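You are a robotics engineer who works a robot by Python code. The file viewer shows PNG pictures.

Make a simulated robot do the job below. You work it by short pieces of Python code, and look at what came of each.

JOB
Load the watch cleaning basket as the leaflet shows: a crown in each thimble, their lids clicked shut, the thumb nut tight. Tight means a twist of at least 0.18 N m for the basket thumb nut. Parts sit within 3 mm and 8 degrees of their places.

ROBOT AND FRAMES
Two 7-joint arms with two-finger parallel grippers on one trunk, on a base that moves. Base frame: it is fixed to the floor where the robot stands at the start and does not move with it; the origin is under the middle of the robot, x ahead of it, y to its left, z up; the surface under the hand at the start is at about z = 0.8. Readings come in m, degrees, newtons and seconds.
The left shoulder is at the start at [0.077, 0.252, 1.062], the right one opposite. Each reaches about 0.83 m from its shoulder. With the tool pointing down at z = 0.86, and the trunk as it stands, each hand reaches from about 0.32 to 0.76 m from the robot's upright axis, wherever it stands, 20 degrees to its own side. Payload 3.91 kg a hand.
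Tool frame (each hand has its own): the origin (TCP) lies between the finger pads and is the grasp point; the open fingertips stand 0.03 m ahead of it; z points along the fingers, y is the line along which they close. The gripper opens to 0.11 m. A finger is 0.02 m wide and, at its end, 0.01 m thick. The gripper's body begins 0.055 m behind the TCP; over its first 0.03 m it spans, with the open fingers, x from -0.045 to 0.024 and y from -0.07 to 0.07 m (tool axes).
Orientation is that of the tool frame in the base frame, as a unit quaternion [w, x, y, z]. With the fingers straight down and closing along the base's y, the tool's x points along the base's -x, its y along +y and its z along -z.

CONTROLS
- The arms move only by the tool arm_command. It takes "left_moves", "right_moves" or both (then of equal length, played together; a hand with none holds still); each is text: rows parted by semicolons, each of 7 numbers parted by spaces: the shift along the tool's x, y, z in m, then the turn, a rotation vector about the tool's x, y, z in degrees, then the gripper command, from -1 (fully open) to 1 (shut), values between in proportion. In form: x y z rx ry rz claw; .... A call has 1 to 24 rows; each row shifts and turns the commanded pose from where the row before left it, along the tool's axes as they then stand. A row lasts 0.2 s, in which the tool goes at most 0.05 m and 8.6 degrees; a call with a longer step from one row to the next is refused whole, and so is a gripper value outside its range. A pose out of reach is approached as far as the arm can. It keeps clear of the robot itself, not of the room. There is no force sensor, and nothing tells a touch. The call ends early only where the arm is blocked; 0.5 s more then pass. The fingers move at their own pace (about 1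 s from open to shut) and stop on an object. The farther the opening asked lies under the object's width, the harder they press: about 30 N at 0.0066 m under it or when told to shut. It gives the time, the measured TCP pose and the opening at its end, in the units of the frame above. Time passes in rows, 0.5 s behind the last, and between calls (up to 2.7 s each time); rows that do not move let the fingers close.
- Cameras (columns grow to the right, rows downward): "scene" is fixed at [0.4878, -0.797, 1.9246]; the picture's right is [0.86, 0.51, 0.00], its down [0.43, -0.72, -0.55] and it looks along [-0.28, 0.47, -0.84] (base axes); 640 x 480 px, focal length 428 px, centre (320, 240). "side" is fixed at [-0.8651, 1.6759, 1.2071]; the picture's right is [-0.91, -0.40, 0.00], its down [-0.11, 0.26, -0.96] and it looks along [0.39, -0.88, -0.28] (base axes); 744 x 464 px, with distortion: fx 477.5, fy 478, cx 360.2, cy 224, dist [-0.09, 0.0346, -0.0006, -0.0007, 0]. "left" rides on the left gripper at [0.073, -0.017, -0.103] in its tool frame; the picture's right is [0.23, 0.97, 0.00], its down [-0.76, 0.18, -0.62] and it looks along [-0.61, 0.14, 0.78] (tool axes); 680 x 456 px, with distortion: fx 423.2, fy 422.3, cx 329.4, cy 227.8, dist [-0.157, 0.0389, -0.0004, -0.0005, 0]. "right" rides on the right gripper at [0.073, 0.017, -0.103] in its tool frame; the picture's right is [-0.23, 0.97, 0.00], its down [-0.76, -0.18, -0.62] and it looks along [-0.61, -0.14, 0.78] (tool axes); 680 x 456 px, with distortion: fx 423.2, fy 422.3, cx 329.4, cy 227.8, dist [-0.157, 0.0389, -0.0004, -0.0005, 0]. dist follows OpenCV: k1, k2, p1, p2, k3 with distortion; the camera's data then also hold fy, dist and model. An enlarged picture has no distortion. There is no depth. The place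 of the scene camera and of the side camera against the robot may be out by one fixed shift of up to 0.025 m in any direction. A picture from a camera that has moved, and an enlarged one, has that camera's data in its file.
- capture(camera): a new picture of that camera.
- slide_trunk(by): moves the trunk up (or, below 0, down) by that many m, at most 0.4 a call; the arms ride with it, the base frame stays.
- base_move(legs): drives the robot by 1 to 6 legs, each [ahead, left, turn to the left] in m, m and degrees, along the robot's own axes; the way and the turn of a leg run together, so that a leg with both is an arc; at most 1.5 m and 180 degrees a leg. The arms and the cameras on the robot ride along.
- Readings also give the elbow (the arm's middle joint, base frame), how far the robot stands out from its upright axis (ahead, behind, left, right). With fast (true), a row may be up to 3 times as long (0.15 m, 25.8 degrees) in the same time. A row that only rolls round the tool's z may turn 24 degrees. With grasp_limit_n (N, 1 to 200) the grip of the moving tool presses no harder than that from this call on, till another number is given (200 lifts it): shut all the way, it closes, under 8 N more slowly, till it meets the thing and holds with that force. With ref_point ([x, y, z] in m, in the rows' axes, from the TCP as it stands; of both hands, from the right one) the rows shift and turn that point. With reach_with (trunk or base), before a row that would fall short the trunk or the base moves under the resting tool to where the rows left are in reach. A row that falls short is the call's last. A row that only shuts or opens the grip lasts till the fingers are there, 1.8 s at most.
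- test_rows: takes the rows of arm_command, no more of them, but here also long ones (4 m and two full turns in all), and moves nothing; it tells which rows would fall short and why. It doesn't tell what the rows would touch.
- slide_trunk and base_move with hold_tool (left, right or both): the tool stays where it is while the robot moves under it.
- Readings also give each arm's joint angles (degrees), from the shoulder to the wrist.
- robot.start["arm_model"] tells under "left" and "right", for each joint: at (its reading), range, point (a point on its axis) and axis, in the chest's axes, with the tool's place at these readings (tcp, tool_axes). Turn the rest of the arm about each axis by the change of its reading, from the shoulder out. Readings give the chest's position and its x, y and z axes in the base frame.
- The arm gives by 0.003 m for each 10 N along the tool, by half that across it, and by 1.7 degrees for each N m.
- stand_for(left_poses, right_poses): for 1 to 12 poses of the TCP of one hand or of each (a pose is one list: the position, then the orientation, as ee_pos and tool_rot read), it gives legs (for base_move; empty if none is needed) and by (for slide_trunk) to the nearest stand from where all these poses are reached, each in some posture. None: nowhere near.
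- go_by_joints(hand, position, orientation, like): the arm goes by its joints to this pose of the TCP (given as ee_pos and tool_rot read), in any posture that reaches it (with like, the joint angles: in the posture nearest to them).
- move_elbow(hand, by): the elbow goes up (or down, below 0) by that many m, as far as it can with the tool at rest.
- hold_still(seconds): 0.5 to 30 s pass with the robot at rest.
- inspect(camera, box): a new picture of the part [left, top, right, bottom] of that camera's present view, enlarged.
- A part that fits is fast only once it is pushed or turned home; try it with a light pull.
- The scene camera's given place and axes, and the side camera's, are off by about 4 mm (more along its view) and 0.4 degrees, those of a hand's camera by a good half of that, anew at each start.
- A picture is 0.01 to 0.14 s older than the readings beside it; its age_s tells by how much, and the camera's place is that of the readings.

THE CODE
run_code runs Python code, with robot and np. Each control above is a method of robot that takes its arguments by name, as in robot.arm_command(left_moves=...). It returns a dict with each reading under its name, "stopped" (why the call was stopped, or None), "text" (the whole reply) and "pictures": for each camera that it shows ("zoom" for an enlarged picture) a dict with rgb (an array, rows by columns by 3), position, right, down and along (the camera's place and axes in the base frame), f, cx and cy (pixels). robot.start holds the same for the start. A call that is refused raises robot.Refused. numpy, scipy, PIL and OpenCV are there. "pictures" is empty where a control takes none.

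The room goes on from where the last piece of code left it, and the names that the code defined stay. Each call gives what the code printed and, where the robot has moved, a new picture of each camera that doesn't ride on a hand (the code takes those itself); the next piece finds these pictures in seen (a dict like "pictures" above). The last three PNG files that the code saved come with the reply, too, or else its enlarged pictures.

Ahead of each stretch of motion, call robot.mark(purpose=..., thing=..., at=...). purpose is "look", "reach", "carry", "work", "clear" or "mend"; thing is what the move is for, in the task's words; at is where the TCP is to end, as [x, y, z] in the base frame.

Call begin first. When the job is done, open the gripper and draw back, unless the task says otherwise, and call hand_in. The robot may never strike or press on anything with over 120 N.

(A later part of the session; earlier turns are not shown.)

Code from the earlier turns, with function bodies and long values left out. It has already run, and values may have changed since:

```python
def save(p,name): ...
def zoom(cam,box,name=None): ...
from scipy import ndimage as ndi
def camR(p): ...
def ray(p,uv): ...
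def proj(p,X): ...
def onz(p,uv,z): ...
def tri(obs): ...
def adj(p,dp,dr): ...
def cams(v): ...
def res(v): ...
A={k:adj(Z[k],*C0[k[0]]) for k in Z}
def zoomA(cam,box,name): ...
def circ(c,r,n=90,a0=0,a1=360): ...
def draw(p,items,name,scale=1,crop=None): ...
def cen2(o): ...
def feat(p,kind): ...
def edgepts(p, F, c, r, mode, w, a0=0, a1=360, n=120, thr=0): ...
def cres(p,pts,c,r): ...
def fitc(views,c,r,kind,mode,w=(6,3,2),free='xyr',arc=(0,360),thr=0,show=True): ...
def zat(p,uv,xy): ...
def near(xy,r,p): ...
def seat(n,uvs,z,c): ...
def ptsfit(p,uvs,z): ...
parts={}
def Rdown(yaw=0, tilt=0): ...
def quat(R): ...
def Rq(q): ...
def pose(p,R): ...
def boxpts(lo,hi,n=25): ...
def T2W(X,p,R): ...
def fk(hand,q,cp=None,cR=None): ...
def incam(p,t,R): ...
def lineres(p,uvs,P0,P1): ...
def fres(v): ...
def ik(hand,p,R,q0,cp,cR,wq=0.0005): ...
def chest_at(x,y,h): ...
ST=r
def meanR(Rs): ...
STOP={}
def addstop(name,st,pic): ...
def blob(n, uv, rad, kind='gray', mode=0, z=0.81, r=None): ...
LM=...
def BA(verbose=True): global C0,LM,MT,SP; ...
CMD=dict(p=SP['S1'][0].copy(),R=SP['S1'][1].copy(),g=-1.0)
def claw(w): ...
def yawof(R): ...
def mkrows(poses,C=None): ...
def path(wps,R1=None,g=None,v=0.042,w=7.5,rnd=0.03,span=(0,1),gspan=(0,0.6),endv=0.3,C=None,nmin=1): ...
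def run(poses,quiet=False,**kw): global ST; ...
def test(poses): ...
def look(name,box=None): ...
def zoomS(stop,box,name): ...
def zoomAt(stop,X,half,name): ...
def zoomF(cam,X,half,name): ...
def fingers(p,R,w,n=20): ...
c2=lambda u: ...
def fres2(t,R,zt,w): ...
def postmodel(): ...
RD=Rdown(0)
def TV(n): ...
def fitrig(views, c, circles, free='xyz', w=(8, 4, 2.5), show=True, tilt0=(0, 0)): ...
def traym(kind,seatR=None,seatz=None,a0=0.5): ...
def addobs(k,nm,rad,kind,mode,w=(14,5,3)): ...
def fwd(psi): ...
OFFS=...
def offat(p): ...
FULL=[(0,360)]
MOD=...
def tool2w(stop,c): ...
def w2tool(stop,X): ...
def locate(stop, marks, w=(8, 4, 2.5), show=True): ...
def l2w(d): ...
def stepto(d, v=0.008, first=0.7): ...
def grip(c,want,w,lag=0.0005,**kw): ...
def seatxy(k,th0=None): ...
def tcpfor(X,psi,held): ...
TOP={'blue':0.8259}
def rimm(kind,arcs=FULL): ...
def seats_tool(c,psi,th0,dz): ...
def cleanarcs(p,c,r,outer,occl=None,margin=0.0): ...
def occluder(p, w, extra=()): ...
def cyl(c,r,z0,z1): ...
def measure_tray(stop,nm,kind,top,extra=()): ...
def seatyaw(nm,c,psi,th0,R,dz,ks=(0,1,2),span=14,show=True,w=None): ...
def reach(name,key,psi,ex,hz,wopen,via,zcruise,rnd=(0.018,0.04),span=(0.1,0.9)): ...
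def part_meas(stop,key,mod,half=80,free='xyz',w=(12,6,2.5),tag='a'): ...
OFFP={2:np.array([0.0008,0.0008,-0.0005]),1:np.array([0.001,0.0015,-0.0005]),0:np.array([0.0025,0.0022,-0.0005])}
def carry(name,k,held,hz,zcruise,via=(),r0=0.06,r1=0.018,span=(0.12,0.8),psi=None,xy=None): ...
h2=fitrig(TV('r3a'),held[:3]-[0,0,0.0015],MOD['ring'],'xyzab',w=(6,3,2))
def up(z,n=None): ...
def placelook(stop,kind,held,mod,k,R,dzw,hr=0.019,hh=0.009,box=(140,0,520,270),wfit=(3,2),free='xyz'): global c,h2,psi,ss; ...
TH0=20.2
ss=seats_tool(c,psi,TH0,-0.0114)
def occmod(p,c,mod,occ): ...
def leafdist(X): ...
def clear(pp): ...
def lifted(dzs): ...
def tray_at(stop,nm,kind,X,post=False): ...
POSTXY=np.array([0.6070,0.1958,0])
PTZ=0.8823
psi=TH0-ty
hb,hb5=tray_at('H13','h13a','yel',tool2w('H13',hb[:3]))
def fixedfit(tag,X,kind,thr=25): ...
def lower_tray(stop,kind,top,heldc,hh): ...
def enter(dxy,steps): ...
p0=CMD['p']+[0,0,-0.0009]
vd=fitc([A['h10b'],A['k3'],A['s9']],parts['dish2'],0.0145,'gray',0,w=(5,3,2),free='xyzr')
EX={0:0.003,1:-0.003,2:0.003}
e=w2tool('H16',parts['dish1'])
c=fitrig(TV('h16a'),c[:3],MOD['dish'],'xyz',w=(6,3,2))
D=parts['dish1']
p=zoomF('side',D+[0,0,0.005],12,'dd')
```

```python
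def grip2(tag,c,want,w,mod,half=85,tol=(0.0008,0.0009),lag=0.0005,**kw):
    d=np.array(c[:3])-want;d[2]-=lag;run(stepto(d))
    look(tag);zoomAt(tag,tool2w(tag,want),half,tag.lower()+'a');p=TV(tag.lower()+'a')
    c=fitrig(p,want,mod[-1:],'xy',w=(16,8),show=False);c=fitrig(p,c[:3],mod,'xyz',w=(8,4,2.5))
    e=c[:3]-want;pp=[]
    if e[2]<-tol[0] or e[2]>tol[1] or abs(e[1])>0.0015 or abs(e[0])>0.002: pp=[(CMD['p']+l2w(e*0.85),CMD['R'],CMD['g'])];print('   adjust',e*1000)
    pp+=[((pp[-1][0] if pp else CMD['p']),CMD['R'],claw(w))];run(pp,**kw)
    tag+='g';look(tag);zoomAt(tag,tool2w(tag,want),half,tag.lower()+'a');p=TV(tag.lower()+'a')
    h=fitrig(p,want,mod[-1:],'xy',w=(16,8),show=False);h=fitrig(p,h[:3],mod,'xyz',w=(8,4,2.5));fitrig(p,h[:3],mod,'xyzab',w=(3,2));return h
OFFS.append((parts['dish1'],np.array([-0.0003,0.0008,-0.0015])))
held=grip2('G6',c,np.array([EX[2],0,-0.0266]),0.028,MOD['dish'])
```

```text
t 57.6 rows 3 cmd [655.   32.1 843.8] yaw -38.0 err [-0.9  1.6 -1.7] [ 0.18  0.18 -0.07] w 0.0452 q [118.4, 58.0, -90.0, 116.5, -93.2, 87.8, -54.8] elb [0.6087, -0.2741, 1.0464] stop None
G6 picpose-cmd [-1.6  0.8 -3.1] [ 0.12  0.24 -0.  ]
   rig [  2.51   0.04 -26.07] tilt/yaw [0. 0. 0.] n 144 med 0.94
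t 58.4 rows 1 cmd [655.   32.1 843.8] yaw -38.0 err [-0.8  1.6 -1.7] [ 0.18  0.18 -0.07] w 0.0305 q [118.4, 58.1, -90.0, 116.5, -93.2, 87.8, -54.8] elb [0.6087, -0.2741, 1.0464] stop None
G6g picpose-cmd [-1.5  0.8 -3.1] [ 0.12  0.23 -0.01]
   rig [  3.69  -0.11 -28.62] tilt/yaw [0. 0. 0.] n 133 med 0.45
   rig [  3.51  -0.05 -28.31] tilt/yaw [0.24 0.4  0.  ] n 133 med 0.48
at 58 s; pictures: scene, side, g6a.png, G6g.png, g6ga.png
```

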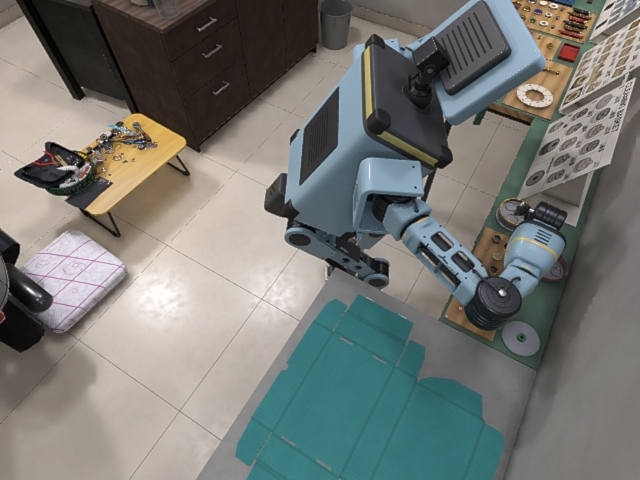

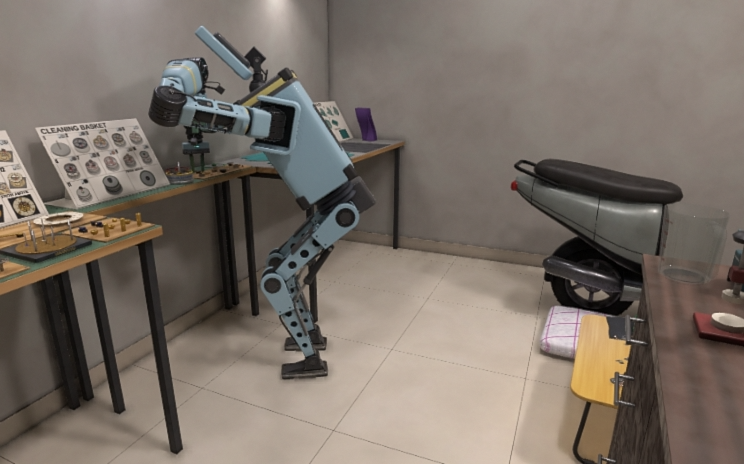

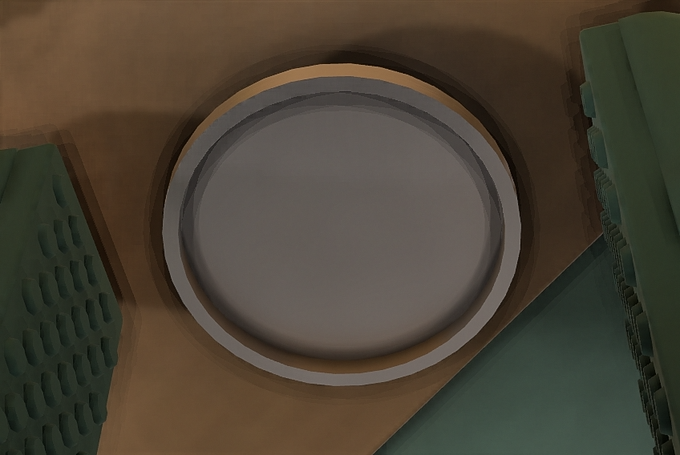

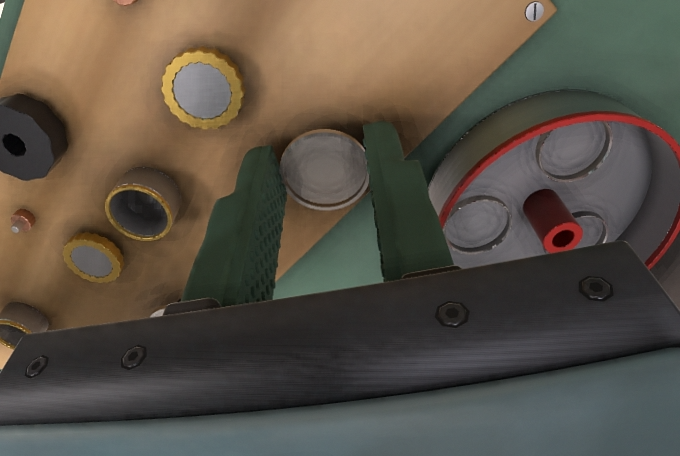

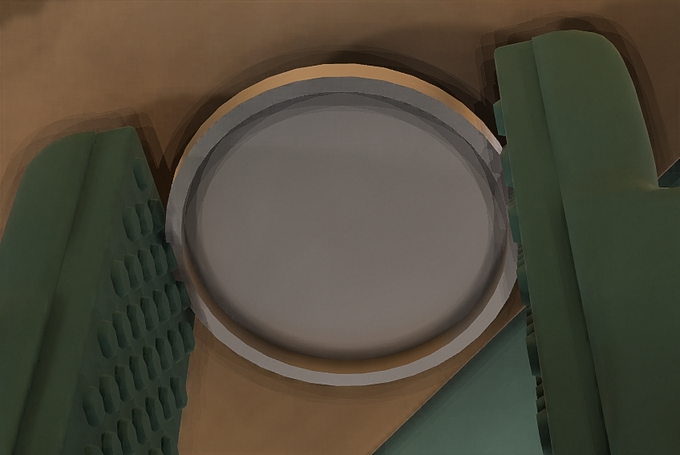

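```python
def pfit(nm,c0,mod,w,free='xyz',extra=(),coarse=(20,10),show=True):
    p=TV(nm);occ=occluder(p,w+0.002,extra);c=np.array(c0[:3],float);k=p['f']/2000
    for ww in coarse: c=fitrig(p,c,occmod(p,c,mod[-1:],occ),'xy',w=(max(ww*k,3),),show=False)[:3]
    c=fitrig(p,c,occmod(p,c,mod,occ),free,w=(max(7*k,3),max(4*k,2.5),2.5,2),show=show)
    return c
h0=pfit('g6a',[0.003,0,-0.0266],MOD['dish'],0.045);h1=pfit('g6ga',h0,MOD['dish'],0.0305,coarse=());pfit('g6ga',h0,MOD['dish'],0.0305,coarse=(),free='xy')
draw(TV('g6ga'),[circ(h0,.016),circ(h0,.01455)],'a',2);
```

```text
rig [  3.74  -0.36 -28.87] tilt/yaw [0. 0. 0.] n 119 med 0.26
   rig [  4.04  -0.23 -29.42] tilt/yaw [0. 0. 0.] n 106 med 0.32
   rig [  3.79  -0.13 -28.87] tilt/yaw [0. 0. 0.] n 114 med 0.45
at 58 s; pictures: a.png
```

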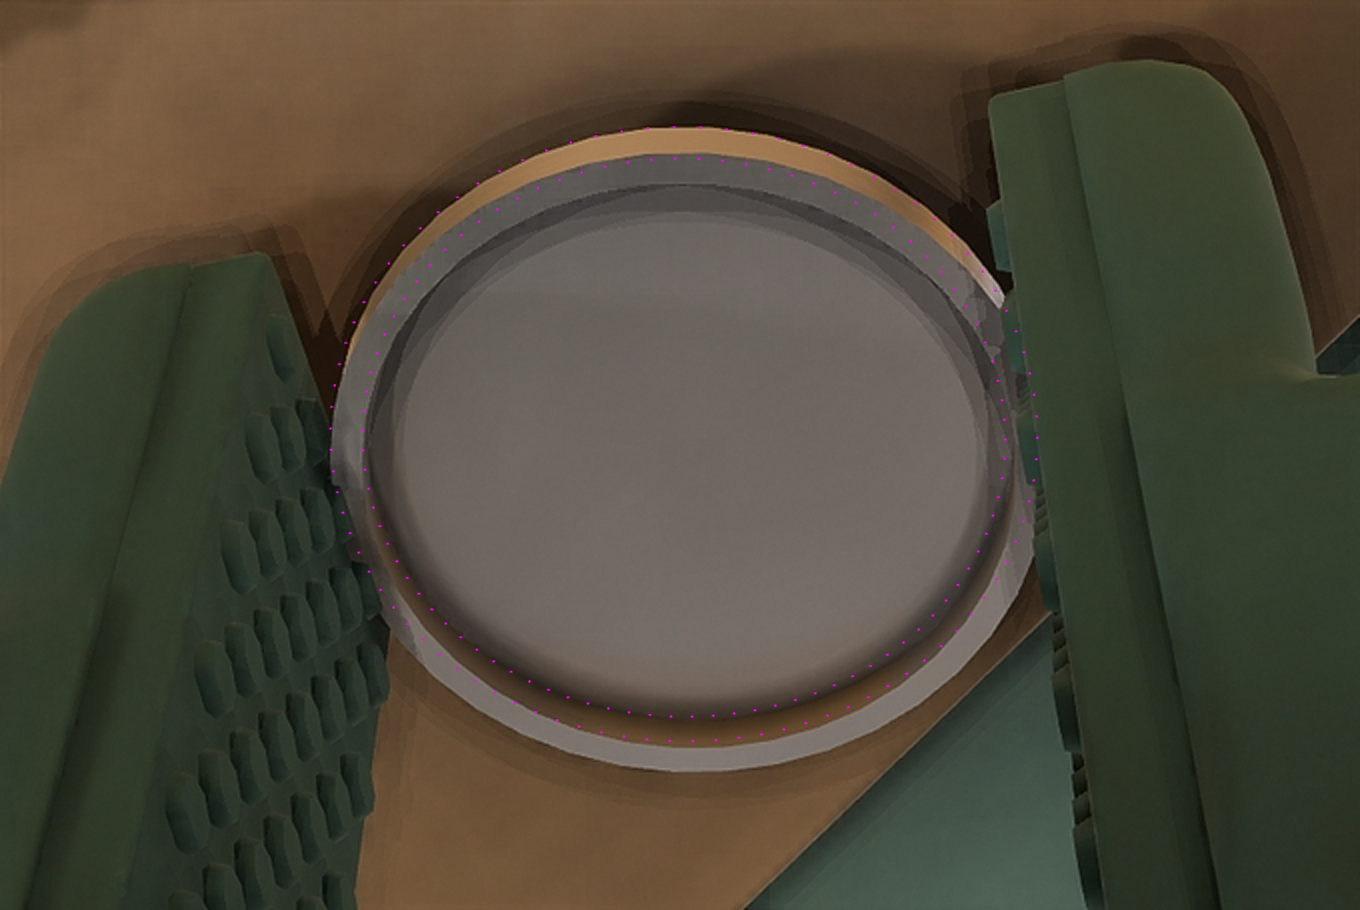

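```python
def coarse(p,c,mod,rng=0.0035,step=0.00012,zs=(0,)):
    g=np.arange(-rng,rng+1e-9,step);DX,DY=np.meshgrid(g,g,indexing='ij');best=(-1e9,None);sig=max(1,p['f']/0.16*step*0.8)
    GG={}
    for m in mod:
        if m[4] not in GG:
            F=ndi.gaussian_filter(feat(p,m[4]),sig);gy,gx=np.gradient(F);sc=np.percentile(np.hypot(gx,gy),97);GG[m[4]]=(gx/sc,gy/sc)
    for dz in zs:
        vd=(np.array(c[:3])-p['position']);c0=np.array(c[:3])+vd/vd[2]*dz;Sx=np.zeros(DX.size)
        for (dx,dy,ddz,r,kind,mode,arcs,*_) in mod:
            cc=c0+[dx,dy,ddz]
            X=np.vstack([circ(cc,r,max(3,int((b-a)/5)),a,b) for a,b in arcs]);X2=X.copy();X2[:,:2]=cc[:2]+(X[:,:2]-cc[:2])*1.01
            u=proj(p,X);n=proj(p,X2)-u;n/=np.linalg.norm(n,axis=1)[:,None]
            jx=(proj(p,X+[1e-3,0,0])-u)*1e3;jy=(proj(p,X+[0,1e-3,0])-u)*1e3
            U=u[None]+DX.reshape(-1,1,1)*jx[None]+DY.reshape(-1,1,1)*jy[None];co=[U[...,1],U[...,0]]
            G=ndi.map_coordinates(GG[kind][0],co,order=1)*n[:,0]+ndi.map_coordinates(GG[kind][1],co,order=1)*n[:,1]
            G=np.abs(G) if mode==0 else G*mode
            Sx+=np.tanh(np.maximum(G,0)*1.5).sum(1)
        i=Sx.argmax()
        if Sx[i]>best[0]: best=(Sx[i],c0+[DX.ravel()[i],DY.ravel()[i],0])
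    return best[1]
def pfit(nm,c0,mod,w,free='xyz',extra=(),rng=0.0035,show=True,zs=(-0.002,0,0.002),draw_to=None):
    p=TV(nm);occ=occluder(p,w+0.002,extra);c=np.array(c0[:3],float);k=p['f']/2000
    if rng: c=coarse(p,c,occmod(p,c,mod,occ),rng,zs=zs if 'z' in free else (0,))
    c=fitrig(p,c,occmod(p,c,mod,occ),free,w=(max(4*k,3),2.5,2),show=show)
    if draw_to: draw(p,[circ(c[:3]+m[:3],m[3],60) for m in mod],draw_to,2)
    return c
MOD['dish']=[(0,0,0,0.01455,'gray',0,FULL),(0,0,0,0.0160,'sat',1,FULL),(0,0,-0.0025,0.016,'gray',-1,FULL,0.5,'out_near')]
def occmod(p,c,mod,occ):
    out=[]
    for m in mod:
        cc=np.array(c[:3])+m[:3];side=m[8] if len(m)>8 else None
        if side is None: arcs=cleanarcs(p,cc,m[3],True,occ,9)
        elif side=='out_near': arcs=cleanarcs(p,cc,m[3],False,occ,-0.15)
        elif side=='far': arcs=cleanarcs(p,cc,m[3],True,occ,0.05)
        elif side=='near': arcs=cleanarcs(p,cc,m[3],False,occ,0.05)
        if arcs: out.append((*m[:6],arcs,m[7] if len(m)>7 else 0.5))
    return out
h0=pfit('g6a',[0.003,0,-0.0266],MOD['dish'],0.045);held=pfit('g6ga',h0,MOD['dish'],0.0305,draw_to='a')
```

```text
rig [  3.59  -0.32 -26.11] tilt/yaw [0. 0. 0.] n 277 med 0.25
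   rig [  3.58  -0.07 -25.93] tilt/yaw [0. 0. 0.] n 219 med 0.53
at 58 s; pictures: a.png
```

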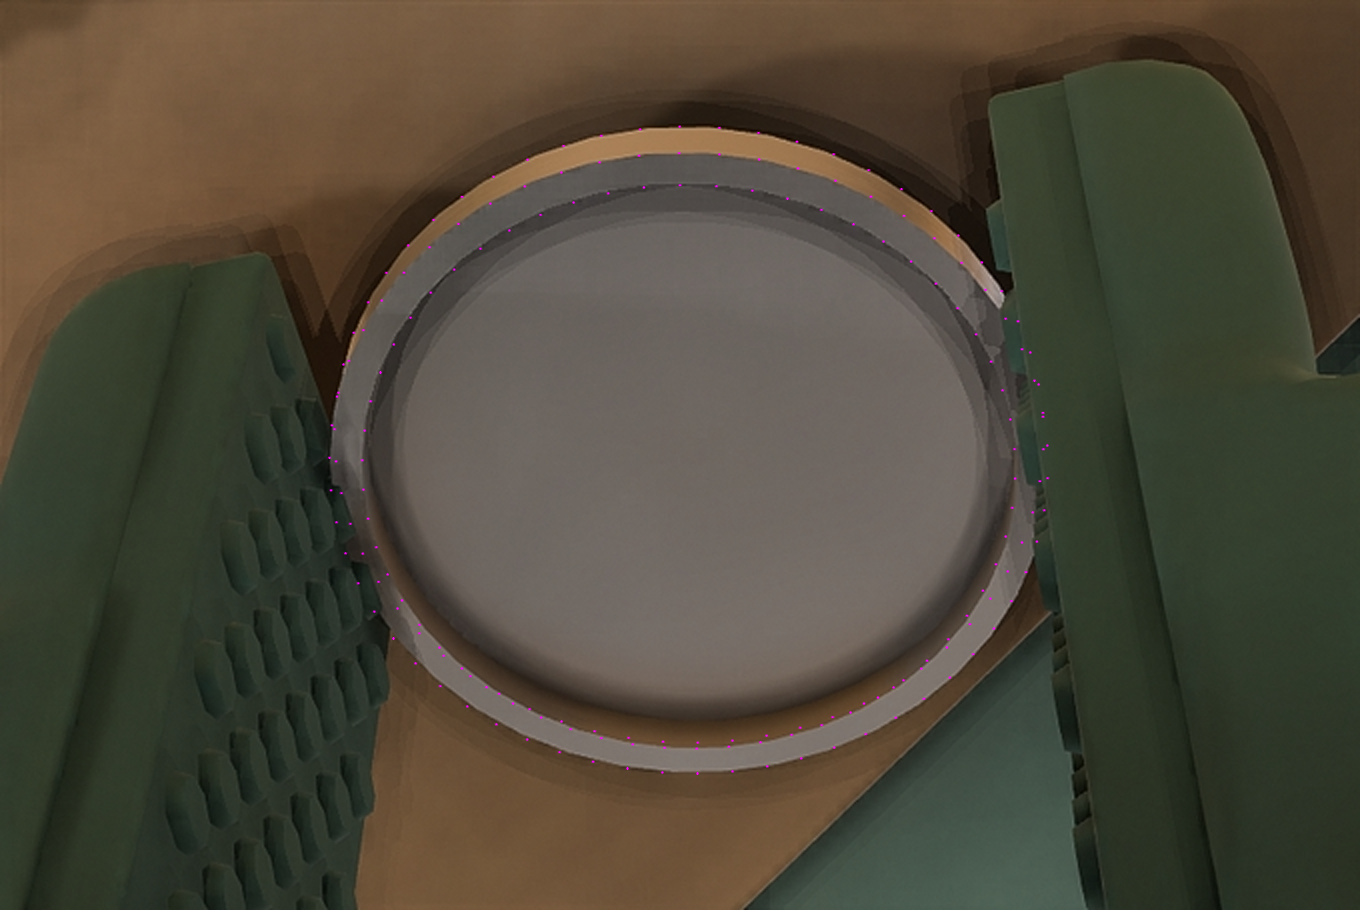

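```python
PSI={0:TH0,1:TH0-60,2:TH0-120}
OFFP[2]=np.array([0.0003,0.0008,-0.0005])
def placelook(stop,kind,held,mod,k,R,dzw,hr=0.019,hh=0.009,box=(140,0,520,270),free='xyz',rng=0.001,yaw=True):
    global c,h2,ss,psi,TH
    look(stop);nm=stop.lower()+'a';zoomS(stop,list(box),nm);w=ST['right_width']
    c,c5=measure_tray(stop,nm,kind,TOP[kind],[cyl(held,hr,held[2]-hh,held[2])])
    zoomAt(stop,tool2w(stop,held),85,stop.lower()+'b')
    h2=pfit(stop.lower()+'b',held,mod,w,free,[cyl(c,.005,c[2],c[2]+PTZ-TOP[kind])],rng=rng,zs=(0,))
    psi=yawof(CMD['R']);TH=seatyaw(nm,c,psi,TH0,R,dzw,span=5) if yaw else TH0
    ss=seats_tool(c,psi,TH0,dzw)
    draw(TV(nm),[circ(c,.05197),circ(c,.008,40)]+[circ(h2[:3]+[0,0,m[2]],m[3],60) for m in mod[:2]]+[(circ(s,R),(255,0,0)) for s in ss],'a',2);print('seat-held',(ss[k]-h2[:3])*1000)
    return (POSTXY+[0,0,TOP[kind]]-CMD['R']@RD.T@c[:3])-CMD['p']
carry('case back 1',2,held,0.873,0.886,r0=0.03,r1=0.012,span=(0.1,0.9))
OFFP[2]=placelook('H17','yel',held,MOD['dish'],2,0.0177,-0.0084,hr=0.0165,hh=0.004);print(OFFP[2])
```

```text
t 61.5 rows 13 cmd [602.4 169.9 873.5] yaw -99.8 err [2.3 2.1 0. ] [-0.07  0.09 -0.18] w 0.0305 q [121.6, 33.9, -88.9, 107.5, -90.2, 90.8, 22.2] elb [0.6396, -0.1346, 1.0584] stop None
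H17 picpose-cmd [ 0.3  2.1 -0.7] [-0.1   0.04 -0.22]
   rig [-24.41  -1.27 -33.28] tilt/yaw [0. 0. 0.] n 55 med 0.31
   rig [-24.81  -1.2  -33.46] tilt/yaw [-0.16 -0.89  0.  ] n 60 med 0.27
   tray in world by readings [606.69 196.21 839.85] [(48, 111), (222, 303), (342, 351)]
   rig [  3.96  -0.02 -26.45] tilt/yaw [0. 0. 0.] n 156 med 0.26
h17a seat yaw 20.2 score 6.6 median 4.2
seat-held [  0.6334  -1.2527 -15.226 ]
[ 0.0017  0.0016 -0.0014]
at 61 s; pictures: scene, side, h17a.png, h17b.png, a.png
```

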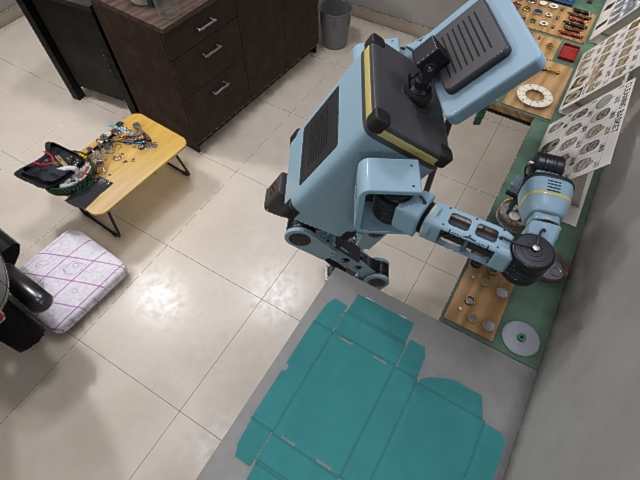

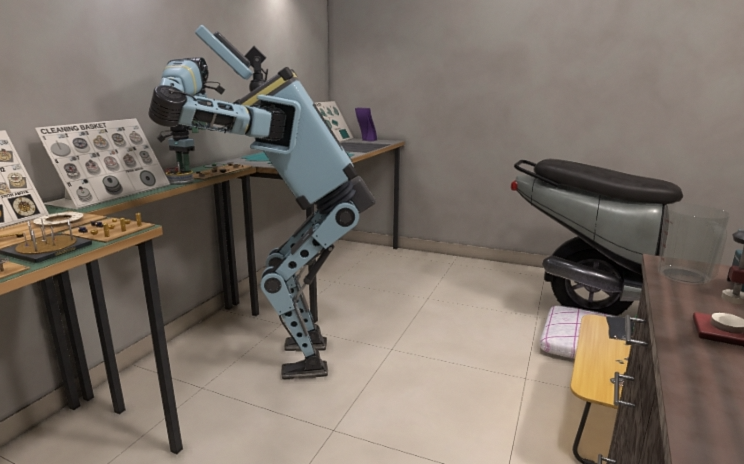

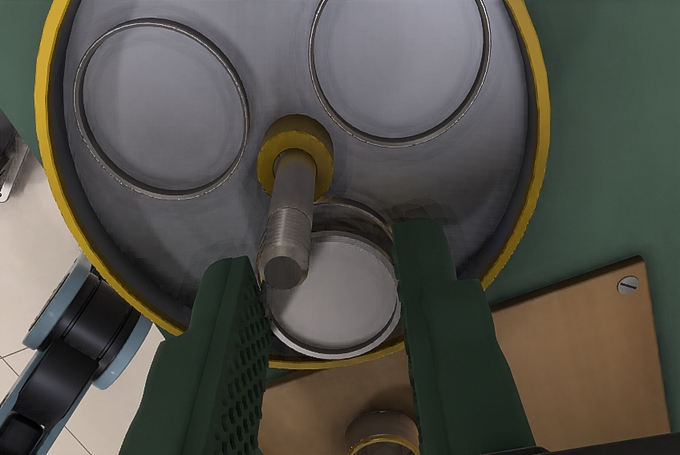

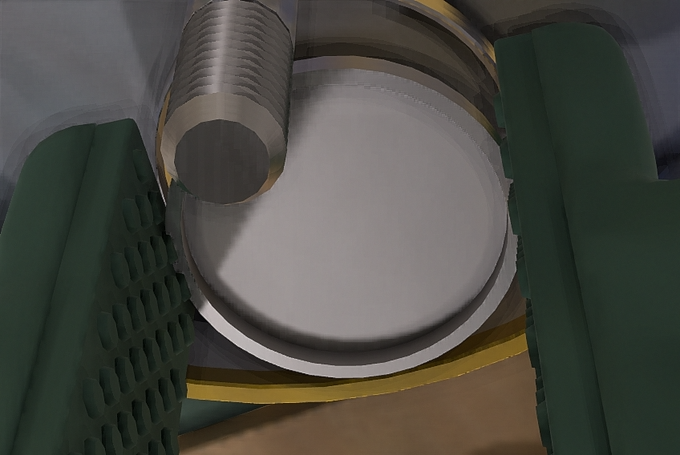

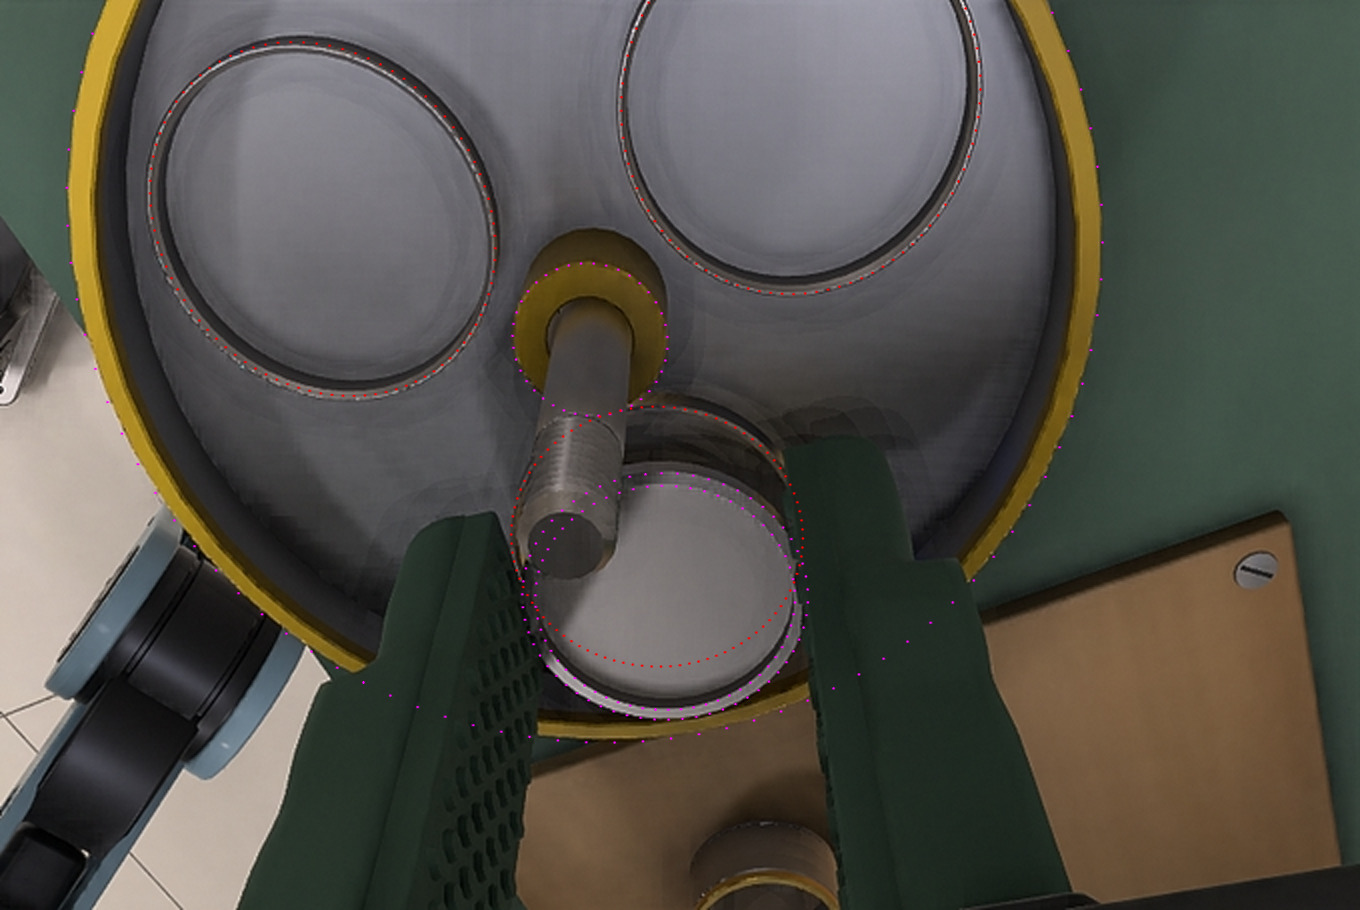

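```python
def setdown(tag,kind,held,mod,k,R,dzw,gap,wopen,hr,hh,tol=0.0008):
    d=ss[k]-h2[:3];d[2]=ss[k][2]+0.030+gap;print('   move',d*1000)
    run(stepto(d))
    placelook(tag,kind,h2,mod,k,R,dzw,hr=hr,hh=hh,yaw=False)
    e=ss[k]-h2[:3];e[2]=ss[k][2]+0.030+gap;print('   left',e*1000)
    pp=[]
    if np.hypot(*e[:2])>tol or abs(e[2])>0.001:
        if abs(e[2])<0.001: e[2]=0
        pp=[(CMD['p']+l2w(e*0.7),CMD['R'],CMD['g'])]*2
    pp+=[((pp[-1][0] if pp else CMD['p']),CMD['R'],claw(wopen))];run(pp)
def check_seated(tag,kind,mod,k,R,dzw,dztop):
    global c,ss
    look(tag);nm=tag.lower()+'a';zoomS(tag,[140,0,520,270],nm);w=ST['right_width'];psi=yawof(CMD['R'])
    c,c5=measure_tray(tag,nm,kind,TOP[kind]);s=seats_tool(c,psi,TH0,dztop)[k]
    zoomAt(tag,tool2w(tag,s),85,tag.lower()+'b')
    v=pfit(tag.lower()+'b',s,mod,w,'xy',[cyl(c,.005,c[2],c[2]+PTZ-TOP[kind])],rng=0.0025)
    ss=seats_tool(c,psi,TH0,dzw);print('part-seat',(v[:3]-s)*1000)
    draw(TV(tag.lower()+'b'),[circ(v[:3]+[0,0,m[2]],m[3],60) for m in mod[:2]]+[(circ(ss[k],R),(255,0,0))],'a',2);return v
setdown('H18','yel',held,MOD['dish'],2,0.0177,-0.0083,0.0016,0.0365,0.0165,0.004)
check_seated('R5','yel',MOD['dish'],2,0.0177,-0.0083,-0.0072);
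```

```text
move [  0.6334  -1.2527 -10.0784]
t 62.5 rows 3 cmd [601.1 169.5 863.4] yaw -99.8 err [ 1.9  1.1 -0.5] [-0.09 -0.07 -0.18] w 0.0305 q [120.6, 33.9, -89.4, 107.8, -91.4, 90.1, 22.5] elb [0.6409, -0.1327, 1.0558] stop None
H18 picpose-cmd [ 0.   1.5 -0.6] [-0.01  0.08 -0.11]
   rig [-25.18   0.04 -23.74] tilt/yaw [0. 0. 0.] n 58 med 0.36
   rig [-25.15   0.1  -23.64] tilt/yaw [-0.43 -0.49  0.  ] n 67 med 0.31
   tray in world by readings [606.46 195.57 839.12] [(0, 12), (45, 111), (222, 303), (339, 357)]
   rig [  4.01  -0.01 -26.53] tilt/yaw [0. 0. 0.] n 147 med 0.24
seat-held [-0.1904  0.0531 -5.5105]
   left [-0.1904  0.0531 -0.4367]
t 63.3 rows 1 cmd [601.1 169.5 863.4] yaw -99.8 err [ 0.6  0.9 -1.6] [-0.09 -0.07 -0.18] w 0.0371 q [120.6, 33.9, -89.5, 107.8, -91.5, 90.0, 22.5] elb [0.6412, -0.1338, 1.0546] stop None
R5 picpose-cmd [ 1.1  0.9 -2.1] [-0.1  -0.08 -0.1 ]
   rig [-27.61   0.87 -21.86] tilt/yaw [0. 0. 0.] n 42 med 0.64
   rig [-22.46  -0.4  -22.7 ] tilt/yaw [1.09 6.03 0.  ] n 43 med 0.40
   tray in world by readings [607.63 197.42 839.64] [(0, 18), (51, 114), (222, 297), (336, 357)]
   rig [  2.91  -0.18 -29.06] tilt/yaw [0. 0. 0.] n 141 med 0.34
part-seat [ 1.5205 -1.0583  0.    ]
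at 63 s; pictures: scene, side, r5a.png, r5b.png, a.png
```

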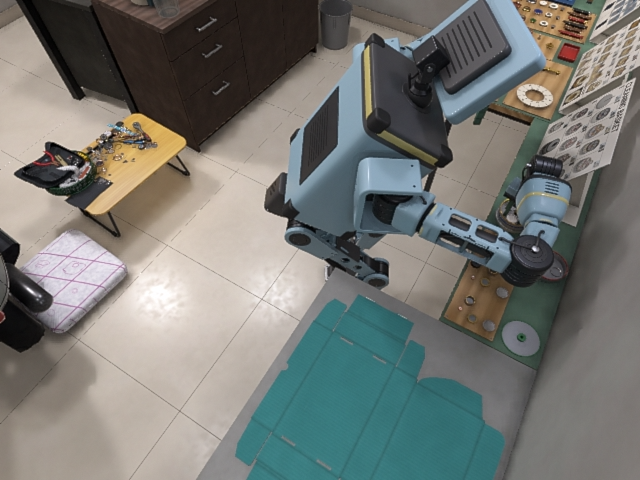

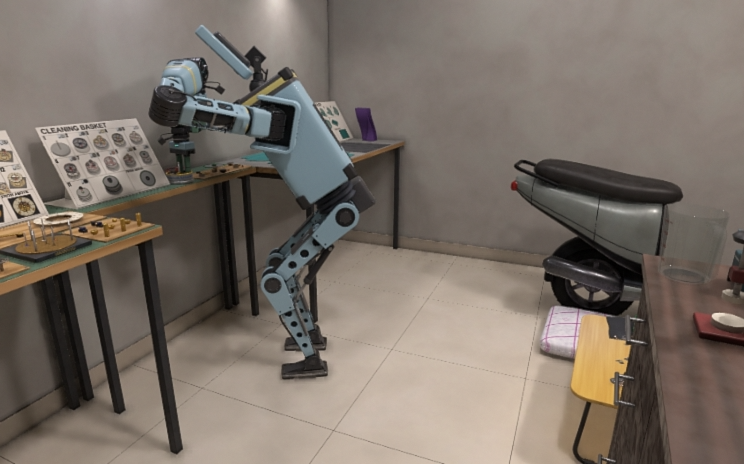

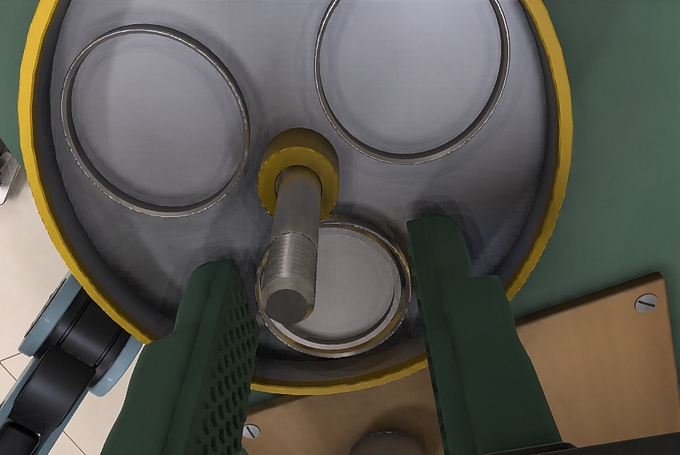

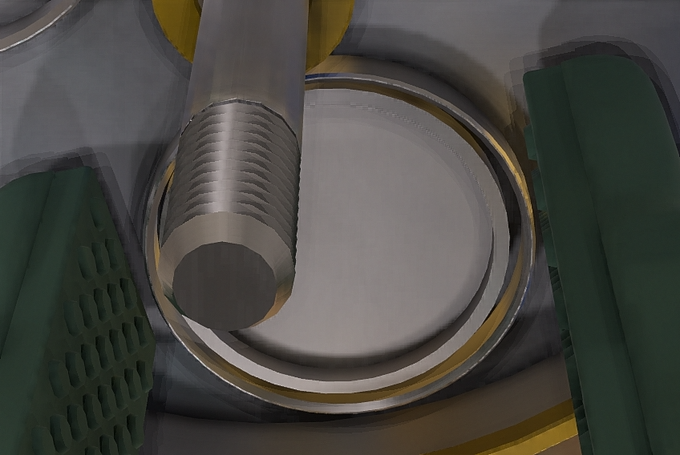

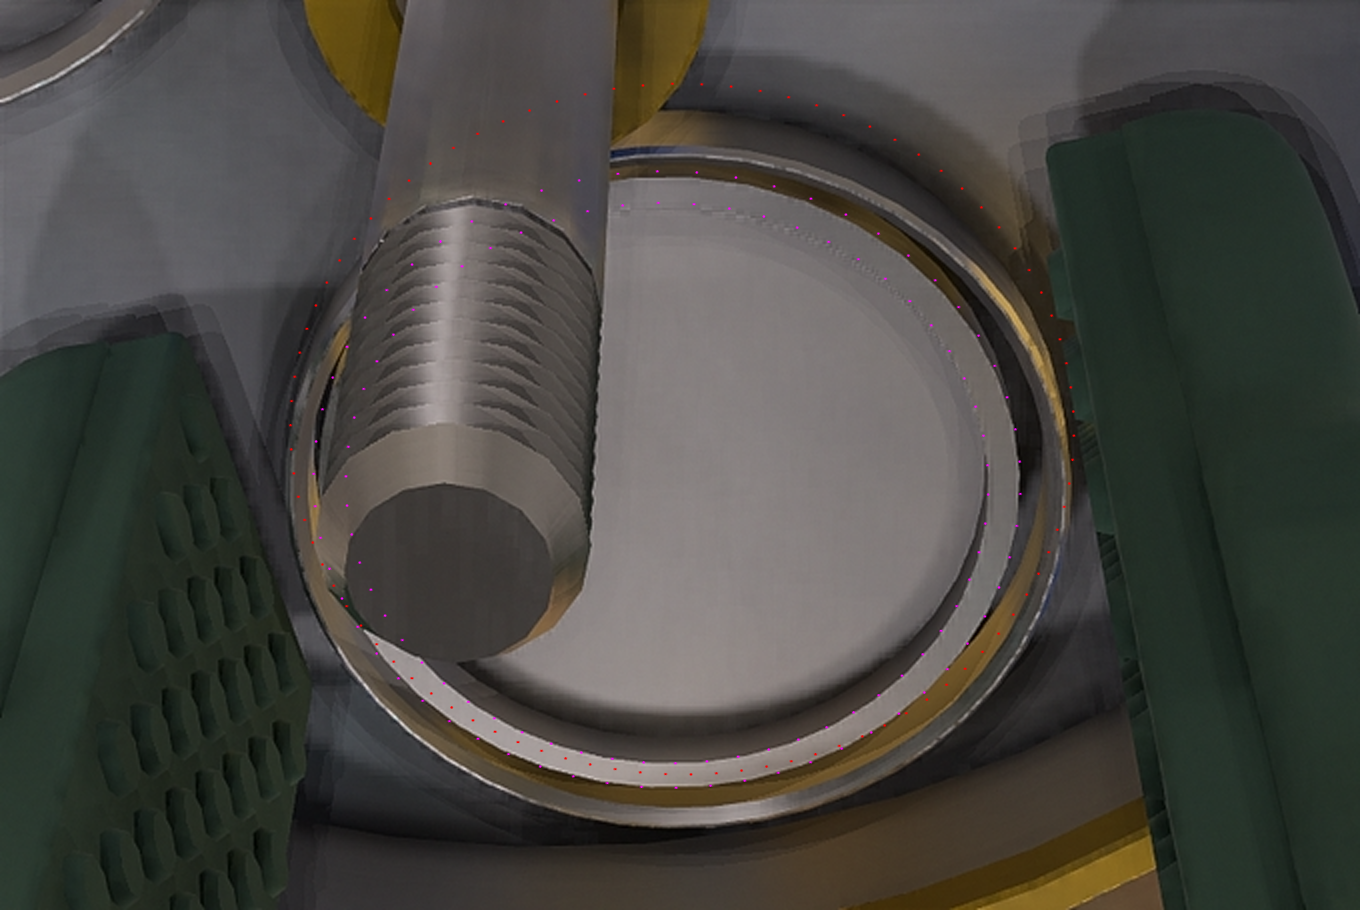

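```python
def measure_tray(stop,nm,kind,top,extra=(),show=True):
    p=TV(nm);c=w2tool(stop,POSTXY+[0,0,top]);occ=occluder(p,STOP[stop]['st']['right_width']+0.002,list(extra)+[cyl(c,.0055,c[2],c[2]+PTZ-top)])
    M=[(0,0,-0.0002,0.05197,kind,-1,FULL,3,'far'),(0,0,-0.0002,0.0495,kind,1,FULL,3,'near'),(0,0,-0.0002,0.0079,kind,-1,FULL,3,'far'),(0,0,-0.0022,0.0495,kind,1,FULL,3,'far'),(0,0,-0.0002,0.0078,'gray',0,FULL,1,'near')]
    c=coarse(p,c,occmod(p,c,M,occ),0.003,0.0002,zs=(-0.002,-0.001,0,0.001,0.002))
    m=occmod(p,c,M[:3],occ)
    c=fitrig(p,c[:3],m,'xyz',w=(4,3,2.5),show=show)
    if show: print('   tray in world by readings',np.round(tool2w(stop,c)*1000,2))
    return c,None
for s_ in ('H17','H18','R5'): c,_=measure_tray(s_,s_.lower()+'a','yel',TOP['yel'])
def reach(name,key,psi,ex,hz,wopen,via,zcruise,rnd=(0.018,0.04),span=(0.1,0.9),pre=()):
    tg=parts[key]*[1,1,0]-ex*fwd(psi)+[0,0,hz]
    robot.mark(purpose='reach',thing=name,at=[float(x) for x in tg-[0,0,0.011]])
    tc=tg-offat(tg);p1,C=lifted(pre) if len(pre) else ([],CMD)
    wp=list(via)+[np.r_[tc[:2],zcruise],tc]
    run(p1+path(wp,Rdown(psi),claw(wopen),rnd=list(rnd)[-(len(wp)-1):],span=span,gspan=(0.2,0.8),C=C,endv=0.3))
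def hovermeas(stop,key,mod,half=80):
    look(stop);nm=stop.lower()+'a';zoomAt(stop,parts[key],half,nm);e=w2tool(stop,parts[key])
    c=pfit(nm,e,mod,ST['right_width'],draw_to='a');o=(parts[key]-CMD['R']@RD.T@c[:3])-CMD['p'];print('   expected',np.round(e*1000,2),'off',np.round(o*1000,2));OFFS.append((parts[key],o));return c
reach('case back 2','dish2',PSI[1],EX[1],0.8535,0.044,[up(0.89)],0.885,rnd=(0.008,0.035),pre=(0.006,0.018))
c=hovermeas('H19','dish2',MOD['dish'])
```

```text
rig [-24.56  -1.24 -33.37] tilt/yaw [0. 0. 0.] n 100 med 0.48
   tray in world by readings [606.75 196.35 839.76]
   rig [-24.89  -0.04 -23.45] tilt/yaw [0. 0. 0.] n 99 med 0.26
   tray in world by readings [606.33 195.31 839.41]
   rig [-24.74   0.03 -22.32] tilt/yaw [0. 0. 0.] n 94 med 0.29
   tray in world by readings [606.3  194.74 839.19]
t 66.9 rows 15 cmd [660.1 -85.6 854. ] yaw -39.8 err [-0.8  1.1 -1.4] [-0.22  0.08 -0.19] w 0.0437 q [115.1, 78.5, -86.2, 123.3, -93.0, 88.3, -66.6] elb [0.5417, -0.3696, 1.0525] stop None
H19 picpose-cmd [-2.   1.  -2.2] [-0.18 -0.02 -0.15]
   rig [ -2.63   0.55 -36.37] tilt/yaw [0. 0. 0.] n 272 med 0.25
   expected [ -2.31   0.2  -37.1 ] off [-1.41  0.48 -2.5 ]
at 67 s; pictures: scene, side, H19.png, h19a.png, a.png
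```

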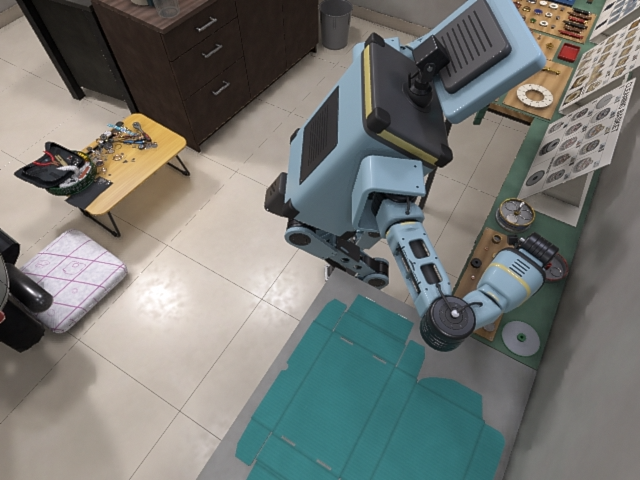

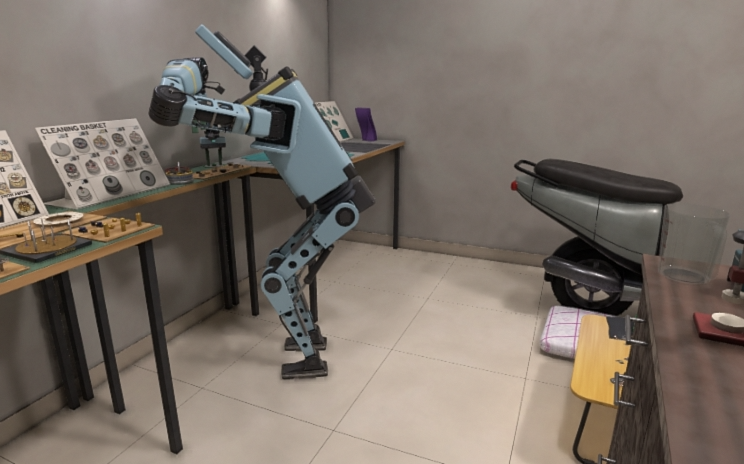

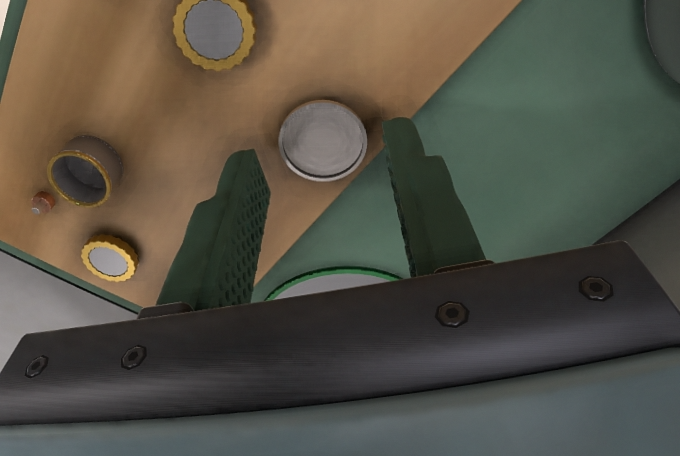

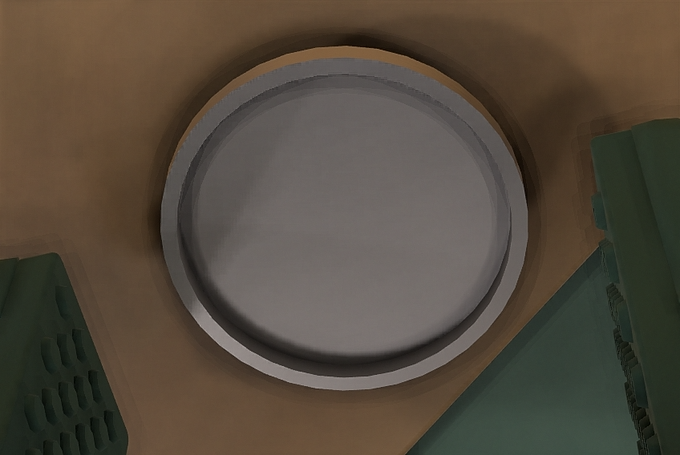

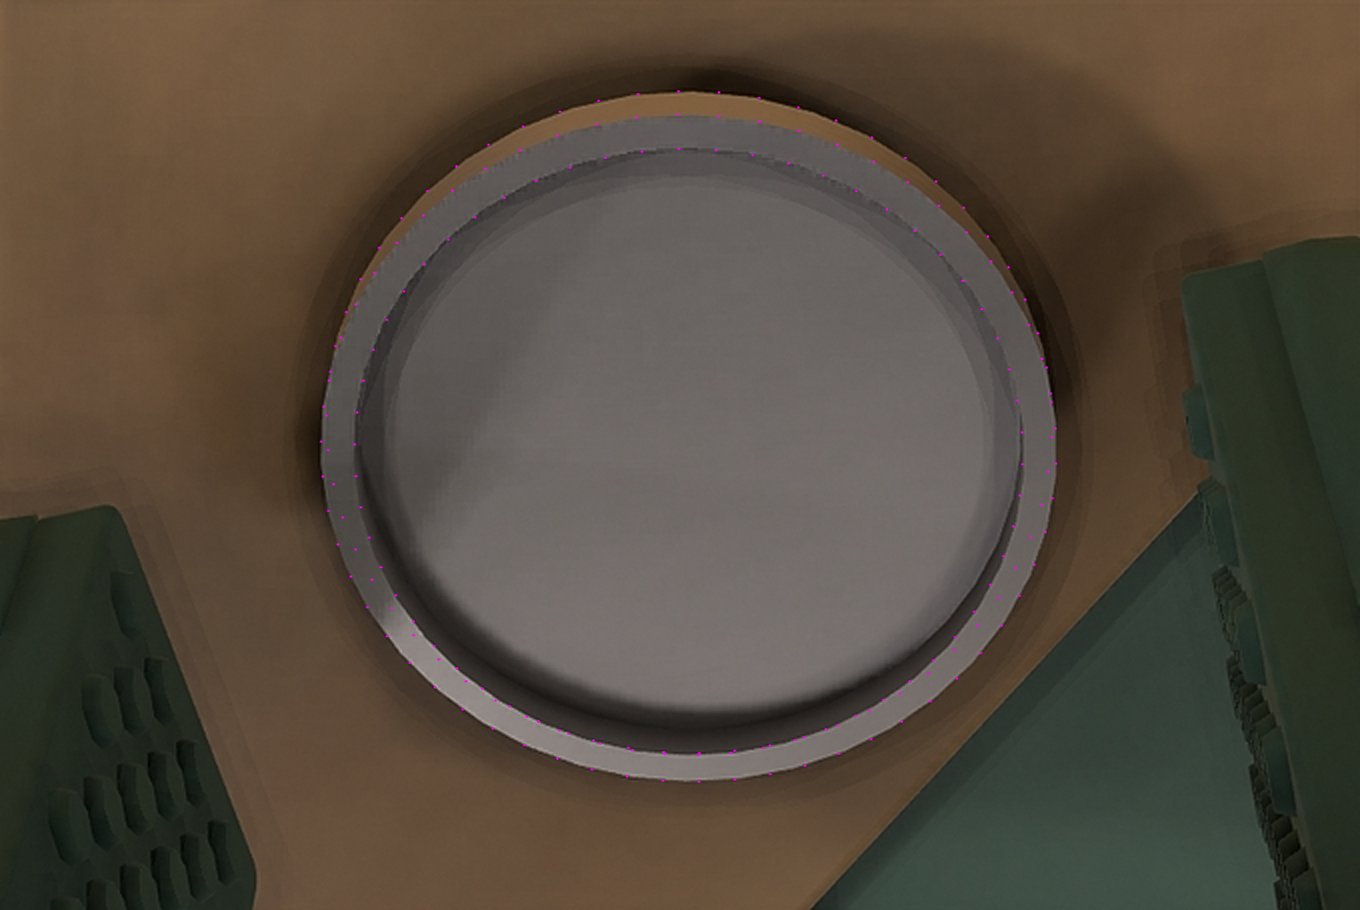

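```python
def grip3(tag,c,want,w,mod,half=85,lag=0.0002,**kw):
    want=np.array(want,float);d=np.array(c[:3])-want;d[2]-=lag;pp=stepto(d);pp+=[(pp[-1][0],CMD['R'],claw(w))];run(pp,**kw)
    look(tag);zoomAt(tag,tool2w(tag,want),half,tag.lower()+'a')
    return pfit(tag.lower()+'a',want,mod,ST['right_width'],rng=0.0025,draw_to='b')
held=grip3('G7',c,[EX[1],0,-0.0263],0.028,MOD['dish'])
assert 0.029<ST['right_width']<0.032 and -0.0278<held[2]<-0.0245
carry('case back 2',1,held,0.874,0.93)
OFFP[1]=placelook('H20','yel',held,MOD['dish'],1,0.0177,-0.0083,hr=0.0165,hh=0.004,box=(140,20,520,290));print(OFFP[1])
```

```text
t 68.5 rows 4 cmd [660.7 -85.5 843.7] yaw -39.8 err [ 0.8 -0.  -1.4] [-0.22  0.08 -0.19] w 0.0308 q [114.0, 78.3, -86.7, 122.8, -94.0, 87.1, -66.9] elb [0.5408, -0.3679, 1.0526] stop None
G7 picpose-cmd [-1.2  0.6 -2.4] [-0.07 -0.05 -0.09]
   rig [ -4.16  -0.04 -27.12] tilt/yaw [0. 0. 0.] n 228 med 0.46
t 71.6 rows 13 cmd [586.2 210.4 874.3] yaw -39.8 err [-0.   3.2 -0.4] [-0.22  0.08 -0.19] w 0.0308 q [122.1, 26.2, -89.0, 102.8, -90.0, 91.1, -34.8] elb [0.6375, -0.0893, 1.0593] stop None
H20 picpose-cmd [ 0.2  3.  -1.8] [-0.17 -0.13 -0.1 ]
   rig [ 27.19  -0.03 -33.52] tilt/yaw [0. 0. 0.] n 97 med 0.46
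   tray in world by readings [607.16 195.91 839.79]
   rig [ -4.2   -0.05 -27.03] tilt/yaw [0. 0. 0.] n 209 med 0.50
h20a seat yaw 18.95 score 5.0 median 3.4
seat-held [  2.3899   0.0114 -14.7925]
[-0.0001  0.0028 -0.002 ]
at 72 s; pictures: scene, side, h20a.png, h20b.png, a.png
```

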